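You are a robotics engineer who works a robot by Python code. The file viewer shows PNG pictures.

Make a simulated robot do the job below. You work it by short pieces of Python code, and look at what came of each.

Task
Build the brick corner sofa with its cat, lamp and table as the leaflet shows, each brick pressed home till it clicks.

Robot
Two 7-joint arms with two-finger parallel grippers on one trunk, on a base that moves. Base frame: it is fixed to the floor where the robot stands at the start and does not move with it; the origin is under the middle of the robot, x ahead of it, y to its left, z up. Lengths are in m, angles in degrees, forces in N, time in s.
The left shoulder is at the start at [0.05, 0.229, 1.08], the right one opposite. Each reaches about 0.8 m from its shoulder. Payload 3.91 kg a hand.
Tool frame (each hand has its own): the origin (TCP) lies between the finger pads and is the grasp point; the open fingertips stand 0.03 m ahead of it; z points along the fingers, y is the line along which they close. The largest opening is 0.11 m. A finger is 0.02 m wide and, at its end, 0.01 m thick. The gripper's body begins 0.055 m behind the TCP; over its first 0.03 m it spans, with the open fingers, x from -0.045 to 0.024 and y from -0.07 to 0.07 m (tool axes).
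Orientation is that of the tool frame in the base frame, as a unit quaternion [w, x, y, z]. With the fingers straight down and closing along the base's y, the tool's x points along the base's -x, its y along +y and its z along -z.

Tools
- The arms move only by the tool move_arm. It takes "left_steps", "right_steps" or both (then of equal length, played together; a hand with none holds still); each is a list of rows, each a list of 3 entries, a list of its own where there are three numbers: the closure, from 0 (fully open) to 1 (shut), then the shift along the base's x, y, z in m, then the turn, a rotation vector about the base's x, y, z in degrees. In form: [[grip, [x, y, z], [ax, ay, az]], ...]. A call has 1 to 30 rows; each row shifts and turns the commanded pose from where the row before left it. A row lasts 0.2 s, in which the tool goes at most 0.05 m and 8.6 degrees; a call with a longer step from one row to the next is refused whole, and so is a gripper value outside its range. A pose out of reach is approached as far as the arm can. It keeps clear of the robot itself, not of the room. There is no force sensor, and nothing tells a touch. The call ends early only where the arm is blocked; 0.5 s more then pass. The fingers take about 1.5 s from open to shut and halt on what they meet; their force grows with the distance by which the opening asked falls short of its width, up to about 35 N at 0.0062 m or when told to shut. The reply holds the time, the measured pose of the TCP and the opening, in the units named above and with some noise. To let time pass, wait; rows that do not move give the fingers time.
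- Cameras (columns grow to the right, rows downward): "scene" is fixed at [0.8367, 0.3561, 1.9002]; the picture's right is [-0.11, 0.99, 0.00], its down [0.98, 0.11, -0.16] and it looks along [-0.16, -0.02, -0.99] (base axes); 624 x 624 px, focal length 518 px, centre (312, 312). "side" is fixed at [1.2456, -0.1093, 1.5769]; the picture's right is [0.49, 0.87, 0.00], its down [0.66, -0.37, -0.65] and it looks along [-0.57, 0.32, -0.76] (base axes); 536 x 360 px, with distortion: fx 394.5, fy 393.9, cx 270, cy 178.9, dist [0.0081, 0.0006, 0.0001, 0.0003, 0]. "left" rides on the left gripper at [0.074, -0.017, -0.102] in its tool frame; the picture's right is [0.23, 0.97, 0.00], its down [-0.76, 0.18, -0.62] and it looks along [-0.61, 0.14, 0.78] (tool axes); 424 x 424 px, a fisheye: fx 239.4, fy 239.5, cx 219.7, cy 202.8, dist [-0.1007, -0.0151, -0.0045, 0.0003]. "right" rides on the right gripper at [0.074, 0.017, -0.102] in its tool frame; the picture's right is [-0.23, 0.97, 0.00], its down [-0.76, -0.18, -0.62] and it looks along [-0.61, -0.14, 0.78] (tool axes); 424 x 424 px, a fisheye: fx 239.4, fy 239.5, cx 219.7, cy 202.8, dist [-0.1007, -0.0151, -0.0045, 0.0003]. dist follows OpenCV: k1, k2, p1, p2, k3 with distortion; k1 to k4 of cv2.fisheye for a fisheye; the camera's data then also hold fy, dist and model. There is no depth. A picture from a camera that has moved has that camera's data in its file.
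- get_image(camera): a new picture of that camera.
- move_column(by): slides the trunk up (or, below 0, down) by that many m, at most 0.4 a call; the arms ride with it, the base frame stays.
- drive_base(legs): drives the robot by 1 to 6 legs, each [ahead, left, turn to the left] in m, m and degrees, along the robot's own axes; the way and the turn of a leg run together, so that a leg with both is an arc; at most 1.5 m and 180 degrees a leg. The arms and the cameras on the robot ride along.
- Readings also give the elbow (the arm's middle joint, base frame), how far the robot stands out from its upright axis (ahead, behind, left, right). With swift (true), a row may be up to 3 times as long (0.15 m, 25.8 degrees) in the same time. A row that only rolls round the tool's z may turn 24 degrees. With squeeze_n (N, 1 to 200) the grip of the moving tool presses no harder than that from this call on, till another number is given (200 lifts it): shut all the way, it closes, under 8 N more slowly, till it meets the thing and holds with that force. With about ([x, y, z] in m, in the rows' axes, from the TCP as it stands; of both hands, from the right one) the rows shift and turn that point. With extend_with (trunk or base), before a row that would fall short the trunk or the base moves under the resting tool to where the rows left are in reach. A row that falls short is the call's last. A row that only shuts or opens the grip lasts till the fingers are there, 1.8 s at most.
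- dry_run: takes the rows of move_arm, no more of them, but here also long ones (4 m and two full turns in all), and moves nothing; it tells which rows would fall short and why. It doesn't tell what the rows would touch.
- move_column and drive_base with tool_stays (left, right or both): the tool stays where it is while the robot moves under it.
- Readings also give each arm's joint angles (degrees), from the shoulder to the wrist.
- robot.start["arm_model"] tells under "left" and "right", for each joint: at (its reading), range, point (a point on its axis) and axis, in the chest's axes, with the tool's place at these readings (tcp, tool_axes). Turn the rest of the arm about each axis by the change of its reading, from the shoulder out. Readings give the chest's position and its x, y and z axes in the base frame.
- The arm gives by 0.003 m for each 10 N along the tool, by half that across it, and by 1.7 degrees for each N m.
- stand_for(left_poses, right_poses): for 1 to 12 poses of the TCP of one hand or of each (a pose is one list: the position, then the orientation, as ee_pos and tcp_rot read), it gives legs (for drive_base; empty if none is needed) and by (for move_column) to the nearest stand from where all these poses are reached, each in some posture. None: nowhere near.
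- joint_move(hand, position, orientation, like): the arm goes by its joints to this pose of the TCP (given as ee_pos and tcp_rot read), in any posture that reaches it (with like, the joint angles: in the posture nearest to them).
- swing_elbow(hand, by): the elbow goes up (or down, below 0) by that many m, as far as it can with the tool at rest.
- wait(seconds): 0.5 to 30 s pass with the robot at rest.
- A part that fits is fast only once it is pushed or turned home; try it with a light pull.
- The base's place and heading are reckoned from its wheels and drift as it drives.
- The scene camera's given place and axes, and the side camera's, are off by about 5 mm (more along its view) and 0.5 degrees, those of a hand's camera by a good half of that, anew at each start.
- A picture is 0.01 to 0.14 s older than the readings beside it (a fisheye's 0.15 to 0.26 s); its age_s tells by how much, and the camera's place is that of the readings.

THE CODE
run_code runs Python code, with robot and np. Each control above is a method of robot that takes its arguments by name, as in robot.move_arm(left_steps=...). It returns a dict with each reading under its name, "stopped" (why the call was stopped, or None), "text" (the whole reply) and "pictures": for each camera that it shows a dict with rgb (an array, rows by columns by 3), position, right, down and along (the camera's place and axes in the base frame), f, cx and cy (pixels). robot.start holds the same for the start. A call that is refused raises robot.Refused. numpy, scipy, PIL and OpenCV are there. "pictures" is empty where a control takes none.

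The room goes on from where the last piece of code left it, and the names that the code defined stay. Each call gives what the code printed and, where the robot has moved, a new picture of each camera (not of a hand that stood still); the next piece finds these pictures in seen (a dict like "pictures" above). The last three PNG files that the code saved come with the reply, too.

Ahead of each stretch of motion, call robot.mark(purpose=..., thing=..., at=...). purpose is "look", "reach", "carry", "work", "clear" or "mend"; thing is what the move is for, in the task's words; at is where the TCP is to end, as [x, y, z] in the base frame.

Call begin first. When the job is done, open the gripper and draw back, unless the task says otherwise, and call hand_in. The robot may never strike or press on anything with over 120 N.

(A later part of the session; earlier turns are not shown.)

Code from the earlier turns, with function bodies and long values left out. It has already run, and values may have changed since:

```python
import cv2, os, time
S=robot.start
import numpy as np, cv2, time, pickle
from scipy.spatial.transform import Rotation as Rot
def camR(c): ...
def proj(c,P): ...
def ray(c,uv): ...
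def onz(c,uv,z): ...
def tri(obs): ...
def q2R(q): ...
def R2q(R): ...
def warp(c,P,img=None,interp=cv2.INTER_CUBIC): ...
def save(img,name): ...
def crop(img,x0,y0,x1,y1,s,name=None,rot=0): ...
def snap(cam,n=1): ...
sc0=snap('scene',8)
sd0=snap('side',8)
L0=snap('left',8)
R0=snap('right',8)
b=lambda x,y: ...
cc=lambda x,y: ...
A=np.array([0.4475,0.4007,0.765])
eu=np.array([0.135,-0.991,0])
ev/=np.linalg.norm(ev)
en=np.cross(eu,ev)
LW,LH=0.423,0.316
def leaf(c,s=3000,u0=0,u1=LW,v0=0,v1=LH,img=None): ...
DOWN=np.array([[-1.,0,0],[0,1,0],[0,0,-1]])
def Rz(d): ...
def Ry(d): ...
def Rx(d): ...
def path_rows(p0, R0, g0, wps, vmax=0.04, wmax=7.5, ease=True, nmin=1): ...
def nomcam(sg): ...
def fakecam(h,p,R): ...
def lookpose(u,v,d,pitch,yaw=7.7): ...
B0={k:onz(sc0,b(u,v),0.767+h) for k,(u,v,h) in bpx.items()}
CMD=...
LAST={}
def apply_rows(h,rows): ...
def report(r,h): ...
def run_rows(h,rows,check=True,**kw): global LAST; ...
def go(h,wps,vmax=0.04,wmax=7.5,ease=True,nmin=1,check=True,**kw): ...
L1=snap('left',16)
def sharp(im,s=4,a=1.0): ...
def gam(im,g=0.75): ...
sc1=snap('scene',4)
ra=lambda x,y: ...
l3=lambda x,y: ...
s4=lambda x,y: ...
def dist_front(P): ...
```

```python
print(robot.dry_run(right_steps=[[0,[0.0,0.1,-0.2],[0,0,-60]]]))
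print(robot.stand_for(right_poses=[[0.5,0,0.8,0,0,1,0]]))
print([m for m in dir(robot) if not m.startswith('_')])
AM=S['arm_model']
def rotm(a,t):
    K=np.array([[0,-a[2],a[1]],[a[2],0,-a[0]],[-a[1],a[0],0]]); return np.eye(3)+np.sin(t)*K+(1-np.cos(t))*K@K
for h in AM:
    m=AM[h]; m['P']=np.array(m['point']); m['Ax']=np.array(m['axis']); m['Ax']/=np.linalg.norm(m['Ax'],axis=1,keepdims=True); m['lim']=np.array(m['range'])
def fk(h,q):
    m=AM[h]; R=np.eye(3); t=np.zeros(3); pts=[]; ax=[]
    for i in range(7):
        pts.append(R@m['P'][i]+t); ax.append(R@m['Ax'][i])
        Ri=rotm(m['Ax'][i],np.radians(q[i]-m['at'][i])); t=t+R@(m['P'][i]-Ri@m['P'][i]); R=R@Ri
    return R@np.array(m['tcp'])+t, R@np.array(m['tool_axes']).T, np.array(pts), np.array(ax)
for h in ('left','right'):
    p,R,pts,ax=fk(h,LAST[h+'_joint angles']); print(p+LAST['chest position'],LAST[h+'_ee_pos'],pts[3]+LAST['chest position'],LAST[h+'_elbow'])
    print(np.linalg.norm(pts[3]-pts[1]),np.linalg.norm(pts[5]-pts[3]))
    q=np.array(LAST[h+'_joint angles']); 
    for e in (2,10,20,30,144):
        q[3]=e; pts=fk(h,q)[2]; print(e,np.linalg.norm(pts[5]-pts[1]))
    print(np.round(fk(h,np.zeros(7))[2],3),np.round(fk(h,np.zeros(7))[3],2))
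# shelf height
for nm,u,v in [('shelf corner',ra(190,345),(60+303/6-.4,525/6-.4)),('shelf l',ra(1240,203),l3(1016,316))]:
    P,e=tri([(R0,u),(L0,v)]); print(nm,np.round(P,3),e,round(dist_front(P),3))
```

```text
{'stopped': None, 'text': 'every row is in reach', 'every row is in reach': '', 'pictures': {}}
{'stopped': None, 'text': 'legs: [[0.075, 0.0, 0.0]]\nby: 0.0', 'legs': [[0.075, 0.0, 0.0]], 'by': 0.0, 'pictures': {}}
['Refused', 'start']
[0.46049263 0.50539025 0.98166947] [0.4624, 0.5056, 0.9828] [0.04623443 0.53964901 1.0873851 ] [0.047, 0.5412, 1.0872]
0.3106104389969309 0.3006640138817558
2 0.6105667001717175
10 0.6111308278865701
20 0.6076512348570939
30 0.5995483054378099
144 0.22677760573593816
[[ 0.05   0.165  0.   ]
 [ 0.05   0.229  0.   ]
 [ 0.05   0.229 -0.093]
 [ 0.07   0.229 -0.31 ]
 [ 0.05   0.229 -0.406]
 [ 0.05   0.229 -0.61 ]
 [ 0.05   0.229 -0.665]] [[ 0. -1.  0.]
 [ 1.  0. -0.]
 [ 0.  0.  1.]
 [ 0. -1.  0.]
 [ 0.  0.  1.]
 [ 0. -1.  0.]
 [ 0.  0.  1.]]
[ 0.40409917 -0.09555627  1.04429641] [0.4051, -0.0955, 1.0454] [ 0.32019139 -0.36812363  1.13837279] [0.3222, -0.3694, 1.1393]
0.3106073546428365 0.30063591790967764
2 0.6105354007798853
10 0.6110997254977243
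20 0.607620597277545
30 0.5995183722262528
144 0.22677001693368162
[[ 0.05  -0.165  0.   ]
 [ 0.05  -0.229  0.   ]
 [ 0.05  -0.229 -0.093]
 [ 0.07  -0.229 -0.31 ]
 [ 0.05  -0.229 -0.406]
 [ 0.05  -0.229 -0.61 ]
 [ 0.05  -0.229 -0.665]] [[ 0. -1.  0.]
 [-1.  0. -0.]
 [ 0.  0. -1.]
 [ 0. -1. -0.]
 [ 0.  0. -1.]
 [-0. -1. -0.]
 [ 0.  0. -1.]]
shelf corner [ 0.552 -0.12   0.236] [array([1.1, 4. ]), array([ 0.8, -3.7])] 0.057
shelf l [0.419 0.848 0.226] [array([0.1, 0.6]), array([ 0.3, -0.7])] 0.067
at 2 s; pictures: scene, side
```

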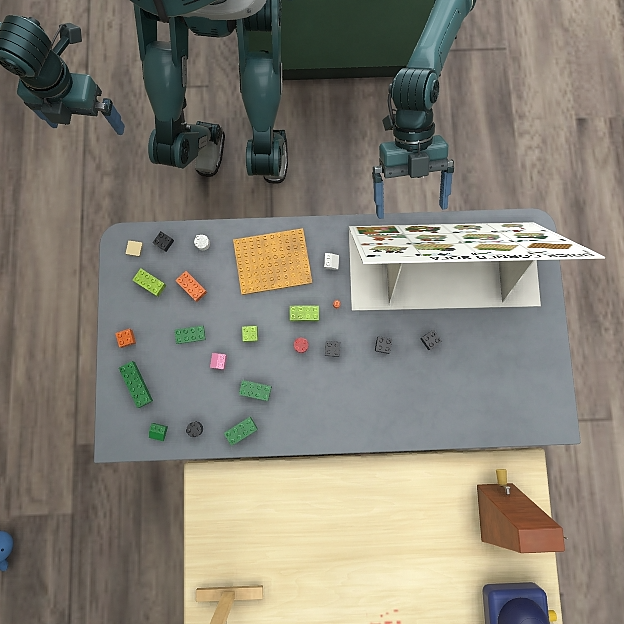

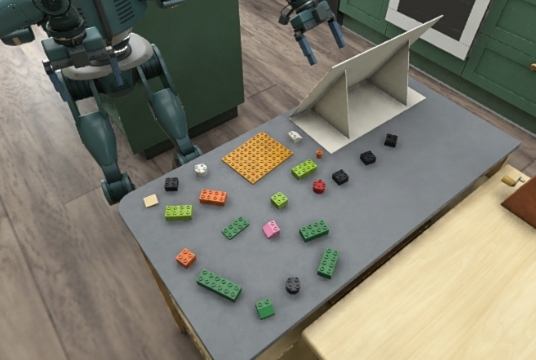

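```python
lib3=r'''
T0={h:fk(h,np.zeros(7)) for h in ('left','right')}
TW={h:np.linalg.norm(T0[h][0]-T0[h][2][5]) for h in T0}
def wrap(a): return (a+180)%360-180
_q4=np.linspace(8,144,400)
def _w(q4):
    c,s=np.cos(np.radians(q4)),np.sin(np.radians(q4)); return np.stack([0.02+(-0.02*c+0.30*s),0*c,-0.31+(-0.02*s-0.30*c)],-1)
_d4=np.linalg.norm(_w(_q4),axis=1)
def ik_all(h,p,R,sws):
    # chest frame; swivel 0 = elbow straight down, 90 = out to the side, 180 = up
    sg=1 if h=='left' else -1; sh=np.array([0.05,0.229*sg,0]); w=p-R[:,2]*0.19-sh; D=np.linalg.norm(w)
    if D>_d4[0] or D<_d4[-1]: return None
    q4=np.interp(D,_d4[::-1],_q4[::-1]); w0=_w(q4)/D; e0=np.array([0.02,0,-0.31]); n0=e0-w0*(e0@w0); n0/=np.linalg.norm(n0)
    F0=np.array([w0,n0,np.cross(w0,n0)]); u=w/D; dn=np.array([0,0,-1.])+u*u[2]; dn/=np.linalg.norm(dn); out=np.cross(u,dn)*sg
    a=np.radians(np.asarray(sws,float))[:,None]; n=np.cos(a)*dn+np.sin(a)*out
    F=np.stack([np.broadcast_to(u,n.shape),n,np.cross(u,n)],-1); Rs=F@F0
    el=Rs@e0+sh
    E=Rot.from_matrix(Rs).as_euler('YXZ',degrees=True)
    Rw=(Rs@Ry(-q4)).transpose(0,2,1)@R@T0[h][1].T
    W=Rot.from_matrix(Rw).as_euler('ZYZ',degrees=True)
    sols=[]
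    for b1 in (0,1):
        q1,q2,q3=-E[:,0],sg*E[:,1],sg*E[:,2]
        if b1: q1,q2,q3=wrap(q1+180),wrap(180-q2),wrap(q3+180)
        q5,q6,q7=wrap(sg*W[:,0]+180),W[:,1],wrap(sg*W[:,2]+180)
        sols.append(np.stack([q1,q2,q3,q4+0*q1,q5,q6,q7],-1))
    sols=np.array(sols); lim=AM[h]['lim']; mar=np.minimum(sols-lim[:,0],lim[:,1]-sols); mar[...,3]=99; mar=mar.min(-1)
    k=mar.argmax(0); i=np.arange(len(k))
    return sols[k,i],mar[k,i],el,w+sh
def swivel(h,q):
    sg=1 if h=='left' else -1; pts=fk(h,q)[2]; u=pts[5]-pts[1]; u/=np.linalg.norm(u); dn=np.array([0,0,-1.])+u*u[2]; dn/=np.linalg.norm(dn); out=np.cross(u,dn)*sg
    e=pts[3]-pts[1]; return np.degrees(np.arctan2(e@out,e@dn))
TD=np.array([0.9893,0.146,0]); TS=np.array([-0.146,0.9893,0]); TO=np.array([0.498,-0.146,0])
def ds(d,s,z=0): return TO+d*TD+s*TS+[0,0,z]
def tods(P): return (np.array(P)-TO)@TD,(np.array(P)-TO)@TS
def leaf_dist(P):
    X=P-A; u=X@eu+LW; v=X@ev; n=X@en
    return np.sqrt(n**2+(u-np.clip(u,0,LW))**2+(v-np.clip(v,0,0.315))**2)
def arm_clear(sh,el,wr):
    t=np.linspace(0,1,12)[:,None,None]
    return np.minimum(leaf_dist(sh+t*(el-sh)).min(0)-0.05,leaf_dist(el+t*(wr-el)).min(0)-0.042)
SW=np.arange(0,181,10)
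def evalpose(h,stand,p,R):
    x,y,hd,zc=stand; Rb=Rz(hd); c=np.array([x,y,zc])
    r=ik_all(h,Rb.T@(np.array(p)-c),Rb.T@R,SW)
    if r is None: return None
    q,mar,el,wr=r; sh=Rb@[0.05,0.229*(1 if h=='left' else -1),0]+c
    return q,mar,arm_clear(sh,el@Rb.T+c,Rb@wr+c),el@Rb.T+c
'''
open('lib3.py','w').write(lib3); exec(lib3)
import warnings; warnings.filterwarnings('ignore')
for h in ('left','right'):
    q=np.array(LAST[h+'_joint angles']); p,R,_,_=fk(h,q); sw=swivel(h,q); print(h,sw,TW[h],np.round(ik_all(h,p,R,[sw])[0],1),q)
k4=np.r_[B0['k4'][:2],0.805]; k3=np.r_[B0['k3'][:2],0.805]
for h in ('left','right'):
    res=[]
    for hd in range(-30,100,15):
      for d in (-0.3,-0.25,-0.2,-0.16):
        for s in np.arange(0.1,0.9,0.05):
          for zc in (1.08,1.18,1.28):
            c=ds(d,s); st=(c[0],c[1],hd+8.4,zc); best=[]
            for P in (k4,k3):
                bb=-1;bs=None
                for yaw in (38-90,38,128,218):
                    r=evalpose(h,st,P,Rz(yaw)@DOWN)
                    if r is None: break
                    cl=np.where(r[1]>5,r[2],-1); cl=np.minimum(np.minimum(cl[:-2],cl[1:-1]),cl[2:])
                    if cl.max()>bb: bb=cl.max(); bs=SW[cl.argmax()+1]
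                best.append((bb,bs))
            res.append((min(best[0][0],best[1][0]),hd,d,round(s,2),zc,best[0][1],best[1][1]))
    res.sort(key=lambda r:-r[0])
    print(h); 
    seenh=set()
    for r in res:
        if (r[1],r[4]) not in seenh and r[0]>0.01: seenh.add((r[1],r[4])); print(np.round(r[0],3),r[1:])
```

```text
left 86.2425711712607 0.1900000349321876 [[  81.5   94.1  -74.3  110.6 -110.5   61.1 -143.4]] [  81.5   94.1  -74.3  110.6 -110.5   61.1 -143.4]
right 83.90634211534044 0.19000000000000014 [[ 100.7   30.2  -74.6  103.5  -75.6  107.6 -103.1]] [ 100.7   30.2  -74.6  103.5  -75.6  107.6 -103.1]
left
0.065 (-30, -0.16, np.float64(0.75), 1.18, np.int64(120), np.int64(120))
0.063 (-30, -0.16, np.float64(0.75), 1.28, np.int64(120), np.int64(120))
0.047 (-15, -0.16, np.float64(0.7), 1.18, np.int64(120), np.int64(120))
0.047 (-15, -0.16, np.float64(0.7), 1.28, np.int64(120), np.int64(120))
0.038 (-30, -0.16, np.float64(0.55), 1.08, np.int64(140), np.int64(130))
0.025 (-15, -0.16, np.float64(0.75), 1.08, np.int64(130), np.int64(130))
0.023 (0, -0.16, np.float64(0.65), 1.28, np.int64(120), np.int64(120))
0.019 (0, -0.16, np.float64(0.65), 1.18, np.int64(120), np.int64(130))
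0.015 (0, -0.16, np.float64(0.65), 1.08, np.int64(130), np.int64(140))
right
0.071 (30, -0.16, np.float64(0.55), 1.08, np.int64(60), np.int64(70))
0.071 (45, -0.2, np.float64(0.5), 1.08, np.int64(60), np.int64(70))
0.071 (45, -0.16, np.float64(0.5), 1.18, np.int64(80), np.int64(100))
0.071 (75, -0.2, np.float64(0.4), 1.08, np.int64(70), np.int64(70))
0.071 (75, -0.2, np.float64(0.4), 1.18, np.int64(80), np.int64(100))
0.071 (75, -0.16, np.float64(0.55), 1.28, np.int64(110), np.int64(130))
0.071 (90, -0.2, np.float64(0.25), 1.08, np.int64(60), np.int64(70))
0.071 (90, -0.16, np.float64(0.25), 1.18, np.int64(70), np.int64(60))
0.071 (90, -0.16, np.float64(0.35), 1.28, np.int64(100), np.int64(110))
0.071 (60, -0.2, np.float64(0.35), 1.08, np.int64(70), np.int64(70))
0.071 (60, -0.16, np.float64(0.5), 1.18, np.int64(60), np.int64(90))
0.071 (60, -0.16, np.float64(0.6), 1.28, np.int64(120), np.int64(120))
0.069 (45, -0.16, np.float64(0.65), 1.28, np.int64(120), np.int64(120))
0.066 (30, -0.16, np.float64(0.6), 1.18, np.int64(110), np.int64(110))
0.064 (30, -0.16, np.float64(0.65), 1.28, np.int64(120), np.int64(120))
0.052 (15, -0.16, np.float64(0.65), 1.08, np.int64(60), np.int64(70))
0.051 (15, -0.16, np.float64(0.65), 1.18, np.int64(120), np.int64(120))
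0.049 (15, -0.16, np.float64(0.7), 1.28, np.int64(120), np.int64(120))
0.03 (0, -0.16, np.float64(0.7), 1.18, np.int64(130), np.int64(120))
0.027 (0, -0.16, np.float64(0.75), 1.28, np.int64(120), np.int64(120))
0.021 (0, -0.16, np.float64(0.65), 1.08, np.int64(140), np.int64(60))
at 2 s; pictures: none, as the robot has not moved
```

```python
import shutil; print(shutil.which('gcc'),shutil.which('cc'),os.cpu_count())
PYAW=16.2; PC=np.array([0.552,0.238])
def cell(c,r): 
    return PC+(c-5)*0.016*np.array([np.sin(np.radians(PYAW)),-np.cos(np.radians(PYAW))])+(4-r)*0.016*np.array([np.cos(np.radians(PYAW)),np.sin(np.radians(PYAW))])
# name,(c,r,h),[(pick yaw,place yaw)]
TASK=[('lime4b',(4,3,0),[(-83.5,-74)]),('lime4a',(8,3,0),[(-116,-74)]),('lime2',(3,5,0),[(7,16),(-83,-164),(-173,-164)]),('k1',(1,5,0),[(-118,-74),(-28,-74)]),
('k2',(1,1,0),[(5,16),(-85,16),(-175,-164)]),('k3',(4,1,0),[(-3,16),(-183,-164),(87,16)]),('k4',(8,1,0),[(36,16),(-54,16),(-144,-164)]),
('g4a',(4,1,.019),[(-95,-74)]),('g4b',(8,1,.019),[(-53,-74)]),('g6',(1,3,.019),[(-150,-164)]),('pslope',(3,5,.019),[(-90,-74)]),('gslope',(9,3,.019),[(-3.5,-164)]),('wslope',(5,3,.019),[(-268,-164),(92,-164)]),
('gplate',(2.6,1,.038),[(-76,-74)]),('or4',(7,1,.038),[(-129,-74)]),('or2',(8,1,.058),[(-65,-74)]),('or1',(5.5,1.5,.058),[(0,16),(-180,-164)]),('wround',(1,1,.045),[(-164,-164),(16,16)]),('rround',(1,1,.064),[(-164,-164),(16,16)]),('kround',(7,7,0),[(-74,-74)]),('tile',(7,7,.019),[(-90,-74)])]
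SW=np.array([65,80,95])
def score(st,p,yaw,skipleaf=False):
    sc=1e9
    for dz in (0,0.05):
        r=evalpose('right',st,np.r_[p[:2],p[2]+dz],Rz(yaw)@DOWN)
        if r is None: return -99
        q,mar,cl,el=r
        s=np.minimum(np.minimum(mar,(138-q[:,3])*2),(q[:,3]-25))
        if not skipleaf: s=np.minimum(s,(cl-0.015)*600)
        sc=min(sc,np.sort(s)[1])
    return sc
t=time.time(); STs=[]; SC=[]
for hd in (0,20,40,60):
  for d in (-0.05,-0.08,-0.12,-0.17,-0.22):
    for s in np.arange(-0.05,0.51,0.05):
      for zc in (1.08,1.15,1.22):
        sh=ds(d,s); c=sh-Rz(hd+8.4)@[0.05,-0.229,0]; st=(c[0],c[1],hd+8.4,zc); row=[]
        for nm,(cc_,rr,hh),opts in TASK:
            pp=np.r_[B0[nm][:2],0.803]; pl=np.r_[cell(cc_,rr),0.808+hh]
            row.append(max(min(score(st,pp,a,nm in('wslope','or1')),score(st,pl,b_)) for a,b_ in opts))
        STs.append((hd,d,round(s,2),zc)); SC.append(row)
SC=np.array(SC); print(time.time()-t)
names=[t[0] for t in TASK]
def best(ns,k=4):
    idx=[names.index(n) for n in ns]; m=SC[:,idx].min(1); o=np.argsort(-m)[:k]
    print(ns); 
    for i in o: print('   ',STs[i],round(m[i]),np.round(SC[i,idx]).astype(int))
best(names[:7]);best(names[:5]);best(names[4:7]);best(names[7:12]);best(names[7:17]);best(names[12:19]);best(names[13:]);best(names[19:]);best(['wslope'])
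```

```text
None None 2
138.00095772743225
['lime4b', 'lime4a', 'lime2', 'k1', 'k2', 'k3', 'k4']
    (20, -0.05, np.float64(0.3), 1.22) -6 [ 2 -2 -5  0 18 12 -6]
    (40, -0.05, np.float64(0.3), 1.22) -6 [ 2 -2 -5 -1 18 12 -6]
    (0, -0.05, np.float64(0.3), 1.22) -6 [ 2 -2 -5  0 18 12 -6]
    (60, -0.05, np.float64(0.3), 1.22) -6 [ 2 -2 -5  0 18 12 -6]
['lime4b', 'lime4a', 'lime2', 'k1', 'k2']
    (0, -0.17, np.float64(0.3), 1.22) 28 [32 31 30 28 29]
    (0, -0.17, np.float64(0.5), 1.22) 25 [32 30 30 25 29]
    (0, -0.22, np.float64(0.45), 1.22) 23 [32 32 32 31 23]
    (0, -0.22, np.float64(0.35), 1.15) 23 [25 25 25 23 26]
['k2', 'k3', 'k4']
    (40, -0.05, np.float64(0.4), 1.22) 4 [4 5 5]
    (0, -0.05, np.float64(0.4), 1.22) 4 [4 5 5]
    (20, -0.05, np.float64(0.4), 1.22) 4 [4 5 5]
    (40, -0.05, np.float64(0.45), 1.22) 3 [3 7 5]
['g4a', 'g4b', 'g6', 'pslope', 'gslope']
    (40, -0.05, np.float64(0.05), 1.08) 17 [18 17 18 18 17]
    (60, -0.05, np.float64(0.05), 1.08) 17 [18 17 18 18 17]
    (20, -0.05, np.float64(0.05), 1.08) 17 [18 17 18 18 17]
    (40, -0.05, np.float64(0.1), 1.15) 15 [24 21 24 23 15]
['g4a', 'g4b', 'g6', 'pslope', 'gslope', 'wslope', 'gplate', 'or4', 'or2', 'or1']
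    (40, -0.05, np.float64(0.15), 1.22) 7 [30 15 30 29 13 22 28  7 18 26]
    (20, -0.05, np.float64(0.15), 1.22) 7 [30 15 30 29 13 22 28  7 19 26]
    (0, -0.05, np.float64(0.15), 1.22) 7 [29 15 20 23 13 12 26  7 19 14]
    (60, -0.05, np.float64(0.15), 1.22) 7 [30 15 17 29 13 22 20  7 11 26]
['wslope', 'gplate', 'or4', 'or2', 'or1', 'wround', 'rround']
    (60, -0.08, np.float64(0.05), 1.22) 8 [ 9 30 29 17 16  8 21]
    (40, -0.08, np.float64(0.05), 1.22) 8 [ 9 30 29 27 16  8 21]
    (20, -0.08, np.float64(0.05), 1.22) 8 [ 9 29 29 27  9  8 21]
    (20, -0.12, np.float64(0.1), 1.22) 7 [ 7 29 29 27 19  7 23]
['gplate', 'or4', 'or2', 'or1', 'wround', 'rround', 'kround', 'tile']
    (0, -0.08, np.float64(0.15), 1.22) -10 [ 28  17  26  14 -10  23  12  -4]
    (60, -0.08, np.float64(0.15), 1.22) -10 [ 22  14  13  26 -10  26  12  -4]
    (20, -0.08, np.float64(0.15), 1.22) -10 [ 28  17  26  26 -10  26  12  -4]
    (40, -0.08, np.float64(0.15), 1.22) -10 [ 28  17  22  26 -10  26  12  -4]
['kround', 'tile']
    (0, -0.08, np.float64(0.2), 1.22) -2 [ 3 -2]
    (40, -0.08, np.float64(0.2), 1.22) -2 [ 3 -2]
    (20, -0.08, np.float64(0.2), 1.22) -2 [ 3 -2]
    (60, -0.08, np.float64(0.2), 1.22) -2 [ 3 -2]
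['wslope']
    (20, -0.05, np.float64(0.15), 1.22) 22 [22]
    (60, -0.05, np.float64(0.15), 1.22) 22 [22]
    (40, -0.05, np.float64(0.15), 1.22) 22 [22]
    (40, -0.05, np.float64(0.1), 1.15) 22 [22]
at 2 s; pictures: none, as the robot has not moved
```

```python
def search(ns,hds,dds,sss,zs,k=6):
    out=[]
    for hd in hds:
      for d in dds:
        for s in sss:
          for zc in zs:
            sh=ds(d,s); c=sh-Rz(hd+8.4)@[0.05,-0.229,0]; st=(c[0],c[1],hd+8.4,zc); row=[]
            for nm,(cc_,rr,hh),opts in TASK:
                if nm not in ns: continue
                pp=np.r_[B0[nm][:2],0.803]; pl=np.r_[cell(cc_,rr),0.808+hh]
                row.append(max(min(score(st,pp,a,nm in('wslope','or1')),score(st,pl,b_)) for a,b_ in opts))
            out.append((round(min(row)),(hd,d,float(round(s,2)),zc),np.round(row).astype(int)))
    out.sort(key=lambda r:-r[0]); print(ns)
    for o in out[:k]: print('  ',*o)
search(names[:7],(15,30),(-0.05,-0.08,-0.11,-0.14),np.arange(0.3,0.61,0.05),(1.22,1.25,1.28))
search(names[4:7],(15,30),(-0.05,-0.08,-0.11,-0.14),np.arange(0.3,0.66,0.05),(1.22,1.28))
search(names[7:20],(20,40),(-0.04,-0.06,-0.08),np.arange(-0.05,0.21,0.04),(1.15,1.19,1.22,1.25))
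```

```text
['lime4b', 'lime4a', 'lime2', 'k1', 'k2', 'k3', 'k4']
   3 (15, -0.05, 0.45, 1.28) [17 18  8  5 21 14  3]
   3 (30, -0.05, 0.45, 1.28) [15 10  8  5 21 14  3]
   2 (15, -0.05, 0.4, 1.28) [14 17  6  6 21 18  2]
   2 (30, -0.05, 0.4, 1.28) [14 10  6  5 21 18  2]
   0 (15, -0.05, 0.5, 1.28) [18 15 13  9 22  9  0]
   0 (30, -0.05, 0.5, 1.28) [10  9  7  6 19  9  0]
['k2', 'k3', 'k4']
   4 (15, -0.05, 0.4, 1.22) [4 5 5]
   4 (30, -0.05, 0.4, 1.22) [4 5 5]
   3 (15, -0.05, 0.45, 1.22) [3 7 5]
   3 (15, -0.05, 0.45, 1.28) [21 14  3]
   3 (30, -0.05, 0.45, 1.22) [3 7 5]
   3 (30, -0.05, 0.45, 1.28) [21 14  3]
['g4a', 'g4b', 'g6', 'pslope', 'gslope', 'wslope', 'gplate', 'or4', 'or2', 'or1', 'wround', 'rround', 'kround']
   -3 (20, -0.04, 0.11, 1.25) [33  4 29 29 25 17 31 16 29 22 -3 29 23]
   -3 (40, -0.04, 0.11, 1.25) [33  4 33 33 25 20 31 16 25 29 -3 29 23]
   -4 (20, -0.04, 0.07, 1.22) [31  2 25 27 29 14 29 14 26 15 -4 27 26]
   -4 (40, -0.04, 0.07, 1.22) [31  2 31 30 29 18 29 14 21 26 -4 27 26]
   -5 (20, -0.06, 0.15, 1.25) [33 -5 31 28 14 19 31 19 28 29 -4 29 16]
   -5 (40, -0.06, 0.15, 1.25) [33 -5 33 32 14 19 31 19 23 29 -4 29 16]
at 2 s; pictures: none, as the robot has not moved
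```

```python
SW=np.arange(50,141,10)
def mkstand(hd,d,s,zc):
    sh=ds(d,s); c=sh-Rz(hd+8.4)@[0.05,-0.229,0]; return (c[0],c[1],hd+8.4,zc)
print(SW)
for a in [(20,-0.06,0.45,1.28),(20,-0.06,0.50,1.28),(20,-0.08,0.55,1.28),(20,-0.06,0.55,1.25),(20,-0.04,0.45,1.25),(20,-0.10,0.5,1.28)]:
    st=mkstand(*a); print(a,np.round(st,3))
    for nm,p,yaw in [('k4',k4,-54),('k4',k4,-144),('k3',k3,-93),('pl(1,5)',np.r_[cell(1,5),0.86],-74),('pl(4,1)',np.r_[cell(4,1),0.86],-164),('k1',np.r_[B0['k1'][:2],0.85],-118)]:
        r=evalpose('right',st,p,Rz(yaw)@DOWN)
        if r is None: print('  ',nm,None); continue
        print('  ',nm,yaw,'cl',np.round(r[2]*1000).astype(int),'mar',np.round(r[1]).astype(int),'q@80',np.round(r[0][3]).astype(int))
```

```text
[ 50  60  70  80  90 100 110 120 130 140]
(20, -0.06, 0.45, 1.28) [ 0.22   0.468 28.4    1.28 ]
   k4 -54 cl [-25 -15   0  15  29  39  45  49  50  50] mar [24 32 39 44 44 37 27 18  9  0] q@80 [  55   21  -89   70 -118   69  -43]
   k4 -144 cl [-25 -15   0  15  29  39  45  49  50  50] mar [24 32 39 44 44 37 27 18  9  0] q@80 [  55   21  -89   70 -118   69   47]
   k3 -93 cl [19 24 30 36 41 47 52 56 59 61] mar [22 29 36 42 48 42 30 19  9 -1] q@80 [  47   37  -80   83 -122   70  -11]
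   pl(1,5) -74 cl [105 105 105 105 105 105 105 105 105 105] mar [  8  12  15  17  18  19  19  18  -2 -15] q@80 [ -36   57  -13  135 -147   78  -34]
   pl(4,1) -164 cl [114 114 114 114 114 114 114 114 114 114] mar [16 21 25 28 31 33 34 28 -9 -7] q@80 [ -33   57   -2  124 -136   78   43]
   k1 -118 cl [306 308 308 308 308 308 308 308 308 308] mar [22 22 15  8  2  3  9  9  8  9] q@80 [ -58   26   51  101 -124   76  -72]
(20, -0.06, 0.5, 1.28) [ 0.213  0.518 28.4    1.28 ]
   k4 -54 cl [-30 -23  -7  11  27  39  46  51  52  53] mar [23 30 37 44 50 39 28 18  9  0] q@80 [  52   30  -86   78 -120   70  -45]
   k4 -144 cl [-30 -23  -7  11  27  39  46  51  52  53] mar [23 30 37 44 50 39 28 18  9  0] q@80 [  52   30  -86   78 -120   70   45]
   k3 -93 cl [ 8 15 21 27 34 41 47 54 58 61] mar [22 28 34 40 46 46 32 20  9 -1] q@80 [  41   44  -73   87 -124   70  -15]
   pl(1,5) -74 cl [105 105 105 105 105 105 105 105 105 105] mar [ 10  14  17  15  13  12  12  16  19 -10] q@80 [ -51   45    9  133 -145   78  -53]
   pl(4,1) -164 cl [114 114 114 114 114 114 114 114 114 114] mar [18 23 26 23 20 17 13  5 22 11] q@80 [ -43   51   13  122 -133   78   29]
   k1 -118 cl [291 296 297 297 297 297 297 297 297 297] mar [23 23 16 10  3  6 11 10  8  8] q@80 [ -56   30   54   90 -120   75  -80]
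(20, -0.08, 0.55, 1.28) [ 0.186  0.564 28.4    1.28 ]
   k4 -54 cl [-38 -42 -24  -4  14  28  37  44  47  49] mar [23 30 37 43 49 42 31 20  9  0] q@80 [  48   36  -80   79 -121   70  -52]
   k4 -144 cl [-38 -42 -24  -4  14  28  37  44  47  49] mar [23 30 37 43 49 42 31 20  9  0] q@80 [  48   36  -80   79 -121   70   38]
   k3 -93 cl [-12  -4   2  10  18  26  34  42  49  53] mar [22 29 35 41 47 52 37 23 11  0] q@80 [  36   48  -64   85 -123   70  -25]
   pl(1,5) -74 cl [105 105 105 105 105 105 105 105 105 105] mar [ 14  19  17  13   9   4  -2 -11   7  26] q@80 [ -53   41   21  127 -138   78  -67]
   pl(4,1) -164 cl [114 114 114 114 114 114 114 114 114 114] mar [20 25 26 22 17 11  3 -2 49 40] q@80 [ -44   50   21  115 -129   78   18]
   k1 -118 cl [292 299 304 307 309 309 309 309 309 309] mar [26 25 19 13  9 13 11  8  6  5] q@80 [ -53   38   54   76 -116   74  -87]
(20, -0.06, 0.55, 1.25) [ 0.205  0.567 28.4    1.25 ]
   k4 -54 cl [-29 -24 -17   0  19  35  45  50  53  55] mar [24 30 36 41 48 41 29 18  8 -2] q@80 [  50   40  -80   89 -121   74  -46]
   k4 -144 cl [-29 -24 -17   0  19  35  45  50  53  55] mar [24 30 36 41 48 41 29 18  8 -2] q@80 [  50   40  -80   89 -121   74   44]
   k3 -93 cl [ 0  8 14 19 25 32 40 47 54 58] mar [23 29 35 41 46 51 34 19  7 -4] q@80 [  35   53  -62   94 -123   74  -20]
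   pl(1,5) -74 cl [105 105 105 105 105 105 105 105 105 105] mar [16 17 12  7  2 -4 -3  4 20 25] q@80 [ -59   37   27  134 -137   81  -68]
   pl(4,1) -164 cl [114 114 114 114 114 114 114 114 114 114] mar [15 21 21 15  8  0  5 19 46 44] q@80 [ -51   48   29  122 -127   81   19]
   k1 -118 cl [265 271 273 274 274 274 274 274 274 274] mar [21 22 15  8  6  9 13 16 14 14] q@80 [ -58   35   60   82 -114   77  -87]
(20, -0.04, 0.45, 1.25) [ 0.24   0.471 28.4    1.25 ]
   k4 -54 cl [-3  4 14 27 40 49 54 56 57 57] mar [25 31 37 42 47 37 27 17  9  0] q@80 [  57   24  -90   80 -118   73  -37]
   k4 -144 cl [-3  4 14 27 40 49 54 56 57 57] mar [25 31 37 42 47 37 27 17  9  0] q@80 [  57   24  -90   80 -118   73   53]
   k3 -93 cl [31 35 40 45 51 55 59 62 65 66] mar [23 30 35 41 47 40 28 17  7 -2] q@80 [  49   41  -80   92 -122   74   -5]
   pl(1,5) -74 cl [105 105 105 105 105 105 105 105 105 105] mar [  8  12  14  16  17  18  17  16 -11 -14] q@80 [ -44   57   -6  142 -148   81  -33]
   pl(4,1) -164 cl [114 114 114 114 114 114 114 114 114 114] mar [16 21 26 25 24 23 27 -8  7  7] q@80 [ -41   57    6  132 -135   81   44]
   k1 -118 cl [274 274 274 274 274 274 274 274 274 274] mar [17 19 12  5 -3 -1  4 10 15 16] q@80 [ -61   23   57  106 -122   79  -73]
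(20, -0.1, 0.5, 1.28) [ 0.173  0.512 28.4    1.28 ]
   k4 -54 cl [-37 -38 -22  -5  10  22  31  36  40  42] mar [25 32 39 46 50 41 30 20 10  1] q@80 [  54   27  -84   68 -117   69  -53]
   k4 -144 cl [-37 -38 -22  -5  10  22  31  36  40  42] mar [25 32 39 46 50 41 30 20 10  1] q@80 [  54   27  -84   68 -117   69   37]
   k3 -93 cl [-4  2  8 15 21 27 34 40 46 49] mar [23 30 37 44 50 48 35 22 11  1] q@80 [  45   41  -73   77 -120   70  -22]
   pl(1,5) -74 cl [105 105 105 105 105 105 105 105 105 105] mar [ 14  18  22  23  22  23  27  29 -11  -5] q@80 [ -43   52    5  128 -139   78  -51]
   pl(4,1) -164 cl [114 114 114 114 114 114 114 114 114 114] mar [20 25 31 32 31 31 35 46 -1  4] q@80 [ -34   56    7  116 -129   78   30]
   k1 -118 cl [320 325 327 327 327 327 327 327 327 327] mar [24 25 19 12  8 12 10  8  8 10] q@80 [ -54   37   51   87 -119   75  -76]
at 2 s; pictures: none, as the robot has not moved
```

```python
SW=np.array([65,80,95])
search(names[:5],(12,),(-0.17,-0.19,-0.21),(0.28,0.32),(1.2,1.22),4)
def base_pose(r=None):
    r=r or LAST; return np.array(r['robot x, y, heading'],float)
def leg_to(x,y,hd):
    b=base_pose(); th=np.radians(wrap(hd-b[2])); d=Rz(-b[2])@[x-b[0],y-b[1],0]
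    k=np.sinc(th/2/np.pi); v=Rz(-np.degrees(th)/2)@d/k
    return [float(v[0]),float(v[1]),float(np.degrees(th))]
def resync(r,hands=('left','right')):
    for h in hands: CMD[h]=[np.array(r[h+'_ee_pos']),q2R(r[h+'_tcp_rot']),CMD[h][2]]
S1=mkstand(12,-0.185,0.31,1.22); print(S1,leg_to(*S1[:3]))
pk=np.array([0.35,0.48,0.96])
robot.mark(purpose='clear',thing='leaflet',at=[float(x) for x in pk])
r=go('left',[(pk,CMD['left'][1],0)])
robot.mark(purpose='reach',thing='lime 2x4 brick',at=[0.657,0.318,0.80])
r=robot.move_column(by=0.14); LAST=r; print(r['text'])
r=robot.drive_base(legs=[leg_to(*S1[:3])]); LAST=r; print(r['text'])
resync(r)
```

```text
['lime4b', 'lime4a', 'lime2', 'k1', 'k2']
   21 (12, -0.17, 0.28, 1.22) [32 31 31 21 26]
   21 (12, -0.19, 0.32, 1.22) [32 32 31 21 24]
   19 (12, -0.19, 0.28, 1.2) [30 30 29 19 21]
   19 (12, -0.19, 0.32, 1.2) [30 30 29 19 28]
(np.float64(0.14303240168870976), np.float64(0.3308819732275524), 20.4, 1.22) [0.20135281712482142, 0.304812974912794, 20.400000000000006]
t 3.5 left pos [0.3497 0.4794 0.9596] err mm [-0.3 -0.6 -0.4] rot err [-0.02 -0.21 -0.12] open 0.1101 J [83.8, 115.9, -81.2, 132.8, -111.3, 55.8, -140.1] stopped None
clock: 5.8
left_ee_pos: [0.3489, 0.4802, 1.0976]
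left_tcp_rot: [0.355, -0.121, 0.926, 0.047]
left_opening: 0.1101
left_joint angles: [85.0, 115.7, -82.1, 132.8, -111.4, 56.4, -140.3]
left_elbow: [-0.0667, 0.5187, 1.2313]
right_ee_pos: [0.406, -0.0959, 1.1855]
right_tcp_rot: [-0.001, 0.0, 1.0, 0.0]
right_opening: 0.1102
right_joint angles: [100.9, 30.1, -74.5, 103.3, -75.3, 107.9, -103.1]
right_elbow: [0.3244, -0.3681, 1.276]
trunk travel left (down, up): [-0.44, 0.063]
robot x, y, heading: [-0.0004, -0.003, -0.0]
stands out: [0.45, 0.295, 0.575, 0.431]
chest position: [0.0002, 0.0001, 1.2204]
chest axes: [[1.0, 0.0, -0.0001], [0.0, 1.0, -0.0001], [0.0001, 0.0001, 1.0]]
clock: 12.9
left_ee_pos: [0.3071, 0.8793, 1.0989]
left_tcp_rot: [0.343, -0.277, 0.891, 0.106]
left_opening: 0.1101
left_joint angles: [85.1, 115.7, -82.0, 132.7, -111.3, 56.4, -140.4]
left_elbow: [-0.0978, 0.7743, 1.2318]
right_ee_pos: [0.553, 0.3555, 1.1846]
right_tcp_rot: [0.001, -0.171, 0.985, 0.0]
right_opening: 0.1102
right_joint angles: [100.9, 30.1, -74.5, 103.3, -75.3, 107.9, -103.1]
right_elbow: [0.5654, 0.0713, 1.2791]
trunk travel left (down, up): [-0.44, 0.063]
robot x, y, heading: [0.1406, 0.3061, 19.5]
stands out: [0.45, 0.295, 0.575, 0.431]
chest position: [0.138, 0.3089, 1.2202]
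chest axes: [[0.9414, 0.3373, 0.0], [-0.3373, 0.9414, 0.0], [0.0, 0.0, 1.0]]
stopped in leg 1: the robot was blocked (the scanner: something stands in the base's way); the commanded pose is now the measured one
at 13 s; pictures: scene, right, left, side
```

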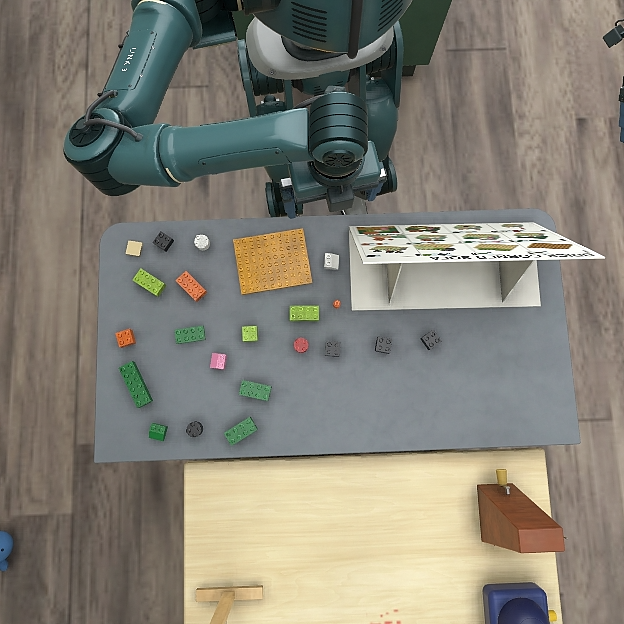

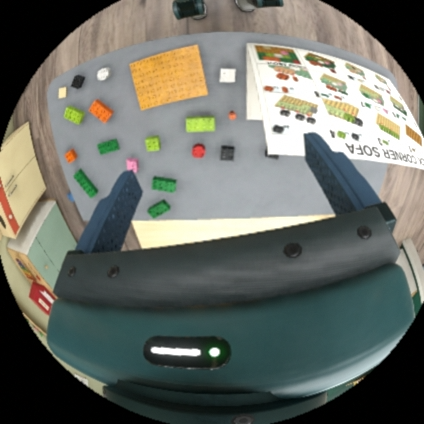

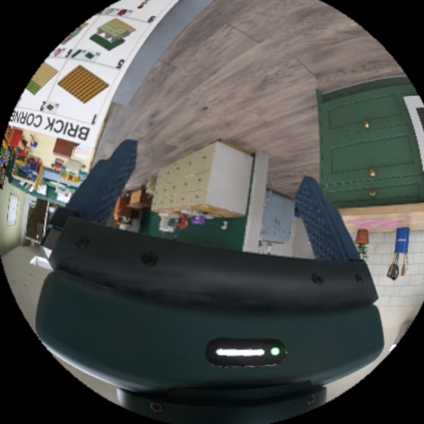

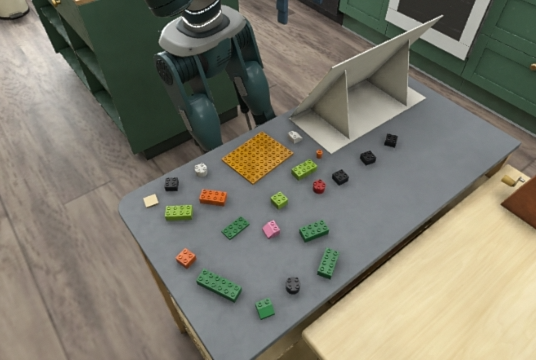

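```python
lib4=r'''
import scipy.sparse as sp
DIM=dict(P=0.016,H=0.0192,HP=0.0064,HB=0.0064,SR=0.0048,SH=0.0034,GAP=0.0002,LIP=0.0034)
KIND={'plate':('box',10,8,'HB'),'lime4a':('box',4,2,'H'),'lime4b':('box',4,2,'H'),'or4':('box',4,2,'H'),'g4a':('box',4,2,'H'),'g4b':('box',4,2,'H'),'g6':('box',6,2,'H'),
'gplate':('box',4,2,'HP'),'tile':('tile',2,2,'HP'),'or1':('round',1,1,'H')}
for n in ('k1','k2','k3','k4','lime2','or2'): KIND[n]=('box',2,2,'H')
for n in ('wround','rround','kround'): KIND[n]=('round',2,2,'H')
for n in ('pslope','wslope','gslope'): KIND[n]=('slope',2,2,'H')
def boxprim(lo,hi):
    N=np.array([[0,0,1],[0,0,-1],[1,0,0],[-1,0,0],[0,1,0],[0,-1,0]],float); D=np.array([hi[2],-lo[2],hi[0],-lo[0],hi[1],-lo[1]])
    return ('poly',N,D,np.array(lo,float),np.array(hi,float))
def prims(name):
    if name.startswith('finger'):
        sg=1 if name[-1]=='+' else -1; out=[]
        for lo,hi in (([-0.0105,0,-0.06],[0.0105,0.0105,0.0305]),([-0.0105,0,-0.06],[0.0105,0.018,0.006])):
            lo=list(lo);hi=list(hi)
            if sg<0: lo[1],hi[1]=-hi[1],-lo[1]
            out.append(boxprim(lo,hi))
        return out
    k,nx,ny,hk=KIND[name]; P=DIM['P']; h=DIM[hk]; a=nx*P/2-DIM['GAP']; b=ny*P/2-DIM['GAP']; out=[]
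    if k=='round': out.append(('cyl',0,0,a,0,h,0))
    else:
        pr=boxprim([-a,-b,0],[a,b,h])
        if k=='slope':
            n=np.array([h-DIM['LIP'],0,a]); n/=np.linalg.norm(n); pr=('poly',np.vstack([pr[1],n]),np.r_[pr[2],n[2]*h],pr[3],pr[4])
        out.append(pr)
    if k!='tile':
        for i in range(nx):
            if k=='slope' and i==1: continue
            for j in range(ny): out.append(('cyl',(i-(nx-1)/2)*P,(j-(ny-1)/2)*P,DIM['SR'],h,h+DIM['SH'],13))
    return out
NL=26
_RC={}
def camrays(c,ss):
    key=(c['f'],c['rgb'].shape,ss)
    if key not in _RC:
        H,W=c['rgb'].shape[:2]; u=(np.arange(W*ss)+.5)/ss-.5; v=(np.arange(H*ss)+.5)/ss-.5
        U,V=np.meshgrid(u,v); rs=np.random.RandomState(0)
        U=U+(np.arange(H*ss)%ss-(ss-1)/2)[:,None]/ss/ss; V=V-(np.arange(W*ss)%ss-(ss-1)/2)[None,:]/ss/ss
        cc=dict(c); cc['right'],cc['down'],cc['along']=np.eye(3)
        _RC[key]=ray(cc,np.stack([U,V],-1)).astype(np.float32)
    return _RC[key]
_G=np.array([[x,y,z] for x in np.linspace(0,1,5) for y in np.linspace(0,1,5) for z in (0,1)])
_G2=np.array([[x,y,z] for x in (0,1) for y in (0,1) for z in (0,1)],float)
def render(c,objs,roi,ss=3):
    x0,y0,x1,y1=roi; D=camrays(c,ss)[y0*ss:y1*ss,x0*ss:x1*ss]; Hh,Ww=D.shape[:2]
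    zb=np.full((Hh,Ww),9,np.float32); lab=np.zeros((Hh,Ww),np.int32); Rc=camR(c)
    for oi,(name,R,t) in enumerate(objs):
        M=(Rc@R).astype(np.float32); o=(R.T@(c['position']-t)).astype(np.float32); prs=prims(name)
        pts=[]
        for pr in prs:
            if pr[0]=='poly': pts.append(pr[3]+_G*(pr[4]-pr[3]))
            else: pts.append(np.array([pr[1]-pr[3],pr[2]-pr[3],pr[4]])+_G2*np.array([2*pr[3],2*pr[3],pr[5]-pr[4]]))
        uvs=np.split(proj(c,np.vstack(pts)@R.T+t),np.cumsum([len(p) for p in pts])[:-1])
        for pr,uv in zip(prs,uvs):
            a0,b0=np.floor((uv.min(0)-[x0,y0]-1)*ss).astype(int); a1,b1=np.ceil((uv.max(0)-[x0,y0]+2)*ss).astype(int)
            a0=max(a0,0);b0=max(b0,0);a1=min(a1,Ww);b1=min(b1,Hh)
            if a1<=a0 or b1<=b0: continue
            d=D[b0:b1,a0:a1]
            if pr[0]=='poly':
                tn=np.zeros(d.shape[:2],np.float32); tf=np.full(d.shape[:2],9,np.float32); f=np.zeros(d.shape[:2],np.int32); ok=np.ones(d.shape[:2],bool)
                for k,(n,dd) in enumerate(zip(pr[1],pr[2])):
                    den=d@(M@n).astype(np.float32); num=np.float32(dd-n@o); tt=num/den
                    if num<0:
                        ok&=den<0; m=tt>tn; f[m]=k; tn=np.maximum(tn,tt)
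                    else: tf=np.where(den>0,np.minimum(tf,tt),tf)
                ok&=(tn<tf)&(tn>0)
            else:
                _,cx,cy,r,z0,z1,l0=pr; dl=d@M; ox,oy=o[0]-cx,o[1]-cy; dx,dy,dz=dl[...,0],dl[...,1],dl[...,2]
                a=dx*dx+dy*dy+1e-12; bb=ox*dx+oy*dy; disc=a*r*r-(ox*dy-oy*dx)**2; sq=np.sqrt(np.maximum(disc,0))
                t0=(-bb-sq)/a; t1=(-bb+sq)/a; ta=(z1-o[2])/dz; tb=(z0-o[2])/dz; tlo=np.minimum(ta,tb); thi=np.maximum(ta,tb)
                tn=np.maximum(t0,tlo); ok=(disc>0)&(tn<np.minimum(t1,thi))&(tn>0)
                f=np.where(tlo>t0,l0,l0+1+(np.floor((np.arctan2(oy+tn*dy,ox+tn*dx)/(2*np.pi)+.5)*12).astype(np.int32)%12))
            zz=zb[b0:b1,a0:a1]; ok&=tn<zz; zz[ok]=tn[ok]; lab[b0:b1,a0:a1][ok]=(1+oi*NL+f)[ok]
    return lab,zb,D
def roi_of(c,objs,pad=8):
    uv=[]
    for name,R,t in objs:
        k,nx,ny,hk=KIND[name]; s=np.array([nx*.016,ny*.016,DIM[hk]+0.004]); uv.append(proj(c,((_G-[.5,.5,0])*s)@R.T+t))
    uv=np.vstack(uv); H,W=c['rgb'].shape[:2]
    return (int(max(uv[:,0].min()-pad,0)),int(max(uv[:,1].min()-pad,0)),int(min(uv[:,0].max()+pad,W)),int(min(uv[:,1].max()+pad,H)))
def gb(x,s): return cv2.GaussianBlur(x,(0,0),s,borderType=cv2.BORDER_REPLICATE)
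def linearize(c,objs,groups,roi,valid,sig=0.9,hp=4,ss=3,extra=0,wrob=None):
    # groups: list of (object indices, centre); returns residual and jacobians (world translation m, rotation rad about centre)
    x0,y0,x1,y1=roi; H,W=y1-y0,x1-x0; lab,zb,D=render(c,objs,roi,ss); nl=1+NL*len(objs)
    I=np.asarray(c['rgb'][y0:y1,x0:x1],np.float32)
    pix=((np.arange(H*ss)//ss)[:,None]*W+(np.arange(W*ss)//ss)[None,:])
    C=sp.csr_matrix((np.full(lab.size,1/ss/ss,np.float32),(pix.ravel(),lab.ravel())),shape=(H*W,nl)); CT=C.T.tocsr()
    oid=(lab-1)//NL; V=valid[y0:y1,x0:x1].astype(np.float32).copy()
    fi=[i for i,o in enumerate(objs) if o[0].startswith('finger')]
    if fi:
        fm=np.isin(oid,fi).reshape(H,ss,W,ss).any((1,3)).astype(np.uint8); V*=1-cv2.dilate(fm,np.ones((7,7),np.uint8))
    act=np.isin(oid,[i for g in groups for i in g[0]]).reshape(H,ss,W,ss).any((1,3)).astype(np.uint8)
    V*=cv2.dilate(act,cv2.getStructuringElement(cv2.MORPH_ELLIPSE,(13+int(4*extra),)*2))
    V3=V[...,None]; nv=gb(V,hp+extra)[...,None]+1e-4
    s=np.hypot(sig,extra)
    if extra: I=gb(I*V3,extra)/(gb(V,extra)[...,None]+1e-4)
    def HP(x): return V3*(x-gb(x*V3,hp+extra)/nv)
    def HPT(y): y=y*V3; return y-V3*gb(y/nv,hp+extra)
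    cnt=CT@V.ravel(); col=((CT@(I*V3).reshape(-1,3)+1e-3*I.mean((0,1)))/(cnt[:,None]+1e-3)).astype(np.float32)
    w=np.ones((H,W,1),np.float32) if wrob is None else wrob
    fw=lambda cl: gb((C@cl).reshape(H,W,3).astype(np.float32),s)
    adj=lambda y: CT@gb(HPT(y*w),s).reshape(-1,3)
    lam=0.02; r=adj(HP(I-fw(col))); Mi=1/(0.3*cnt[:,None]**0.8+lam); x=np.zeros_like(col); z=Mi*r; p=z.copy(); rz=(r*z).sum(0)
    for it in range(25):
        Ap=adj(HP(fw(p.astype(np.float32))))+lam*p; al=rz/((p*Ap).sum(0)+1e-12); x+=al*p; r-=al*Ap; z=Mi*r; rz2=(r*z).sum(0); p=z+rz2/(rz+1e-12)*p; rz=rz2
    col=col+x; syn=fw(col); res=HP(I-syn)
    gx=cv2.Sobel(syn,cv2.CV_32F,1,0,ksize=1)/2; gy=cv2.Sobel(syn,cv2.CV_32F,0,1,ksize=1)/2
    zc=zb[ss//2::ss,ss//2::ss]; oc=oid[ss//2::ss,ss//2::ss]; Dc=D[ss//2::ss,ss//2::ss]; Rc=camR(c)
    k=5+2*int(extra*1.5); code=(np.floor(np.minimum(zc,8)*1e4)*64+oc+1).astype(np.float32); code=cv2.erode(code,np.ones((k,k),np.uint8))
    oc=(code%64).astype(int)-1; zc=np.floor(code/64)/1e4+0.001
    Js=[]
    for idx,cen in groups:
        m=np.isin(oc,idx); X=c['position']+(Dc[m]*zc[m][:,None])@Rc; uv0=proj(c,X)
        dU=np.stack([(proj(c,X+1e-5*e)-uv0)/1e-5 for e in np.eye(3)],-1)
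        dU=np.concatenate([dU,np.cross((X-cen)[:,None,:],dU)],-1)
        for j in range(6):
            Jj=np.zeros((H,W,3),np.float32); Jj[m]=-(gx[m]*dU[:,0,j:j+1]+gy[m]*dU[:,1,j:j+1]); Js.append(HP(Jj))
    return res,np.stack(Js,-1),V,syn,I
def fit(c,objs,groups,valid,prior,roi=None,sched=(2.5,2.5,1.5,1.5,0.8,0,0,0,0),sig=0.9,hp=4,ss=3,rob=10,neff=0.15):
    # prior: per group six sigmas (m, deg); returns moved objs, step per group, info
    objs=[(n,R.copy(),t.copy()) for n,R,t in objs]
    if roi is None: roi=roi_of(c,[objs[i] for g in groups for i in g[0]],12)
    sg=np.concatenate([np.r_[p[:3],np.radians(p[3:])] for p in prior]); x=np.zeros(len(sg)); cens=[np.array(g[1],float) for g in groups]; w=None
    for it,e in enumerate(sched):
        res,J,V,syn,I=linearize(c,objs,[(g[0],cn) for g,cn in zip(groups,cens)],roi,valid,sig,hp,ss,e,w)
        m=V>0; rn=(res**2).mean(-1); w=(1/(1+rn/rob**2))[...,None].astype(np.float32)
        Jm=(J[m]*np.sqrt(w[m])[...,None]).reshape(-1,len(sg)).astype(float); rm=(res[m]*np.sqrt(w[m])).ravel().astype(float)
        s2=(rm**2).mean()/neff*3; Hd=Jm.T@Jm/s2; gd=Jm.T@rm/s2
        dx=np.linalg.solve(Hd+np.diag(1/sg**2),gd-x/sg**2); x+=dx
        for k,g in enumerate(groups):
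            dR=Rot.from_rotvec(dx[6*k+3:6*k+6]).as_matrix()
            for i in g[0]:
                n,R,t=objs[i]; objs[i]=(n,dR@R,cens[k]+dR@(t-cens[k])+dx[6*k:6*k+3])
            cens[k]=cens[k]+dx[6*k:6*k+3]
    u=np.tile([1e3]*3+[180/np.pi]*3,len(groups)); cov=np.linalg.inv(Hd+np.diag(1/sg**2))
    info=dict(H=Hd,g=gd-Hd@dx,x=(x*u).reshape(-1,6),last=(dx*u).reshape(-1,6),sd=(np.sqrt(np.diag(cov))*u).reshape(-1,6),rms=float(np.sqrt(rn[m].mean())),cost=float(np.log1p(rn[m]/rob**2).mean()),syn=syn,I=I,res=res,V=V,roi=roi,cens=cens)
    return objs,info
def overlay(c,objs,roi,s=5,g=0.8):
    x0,y0,x1,y1=roi; im=255*(np.clip(crop(c['rgb'],x0,y0,x1,y1,s),0,255)/255)**g; lab,_,_=render(c,objs,roi,s)
    f=(lab-1)%NL; o=(lab-1)//NL; rnd=np.isin(o,[i for i,q in enumerate(objs) if q[0] in KIND and KIND[q[0]][0]=='round'])
    f=np.where(f>13,14,f); f=np.where(rnd&(f>0)&(f<13),1,f); L=o*NL+f
    e=np.zeros(L.shape,bool); e[:-1]|=L[:-1]!=L[1:]; e[:,:-1]|=L[:,:-1]!=L[:,1:]
    im[e]=0.45*im[e]+0.55*np.array([0,255,255]); return im
'''
open('lib4.py','w').write(lib4); exec(lib4)
R1=snap('right',10)
VAL={}
for h,c,poly in (('right',R0,[(50,290),(62,250),(150,243),(260,227),(385,200),(424,200),(424,424),(0,424),(0,300)]),('left',L0,[(38,245),(55,203),(80,212),(170,232),(270,250),(368,254),(424,300),(424,424),(0,424),(0,260)])):
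    m=(cv2.erode((np.maximum(L0['rgb'].sum(2),R0['rgb'].sum(2))>40).astype(np.uint8),np.ones((9,9),np.uint8))); cv2.fillPoly(m,[np.array(poly)],0); VAL[h]=m
VAL['scene']=np.ones((624,624),np.uint8); VAL['side']=np.ones((360,536),np.uint8)
YAW0=dict(plate=106.2,lime4a=63.6,lime4b=96.5,or4=50.8,gplate=103.7,g6=30,g4a=84.8,g4b=127,lime2=7,k1=62,k2=5,k3=87,k4=35.6,or2=25,tile=0.6,pslope=-90.4,wslope=92.5,gslope=-3.5,or1=0,wround=0,rround=0,kround=0)
ZT=0.765
B0['plate']=np.array([0.549,0.236,0.77])
WS={n:(n,Rz(YAW0[n]),np.r_[B0[n][:2],ZT]) for n in YAW0}
t=time.time()
o,inf=fit(sc0,[WS['plate']],[([0],WS['plate'][2])],VAL['scene'],[[.01,.01,1e-5,1e-3,1e-3,10]],sig=0.5)
print(time.time()-t,inf['x'],inf['last'],inf['sd'],inf['rms'])
save(np.hstack([overlay(sc0,o,inf['roi'],5),crop(inf['syn'],0,0,999,999,5)]),'a.png')
save(overlay(R1,list(WS.values()),(40,20,300,230),5),'b.png')
```

```text
1.7861485481262207 [[-3.05858644e+00 -3.20143887e+00  1.00070408e-04 -5.60386230e-07
   6.35439887e-06 -2.30730154e-01]] [[-2.59159320e-02  1.04691639e-02  2.30985290e-06 -2.00915017e-07
   8.13261029e-08  1.13402504e-02]] [[0.11593801 0.1468473  0.00999982 0.001      0.001      0.11847595]] 18.47226905822754
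at 13 s; pictures: a.png, b.png
```

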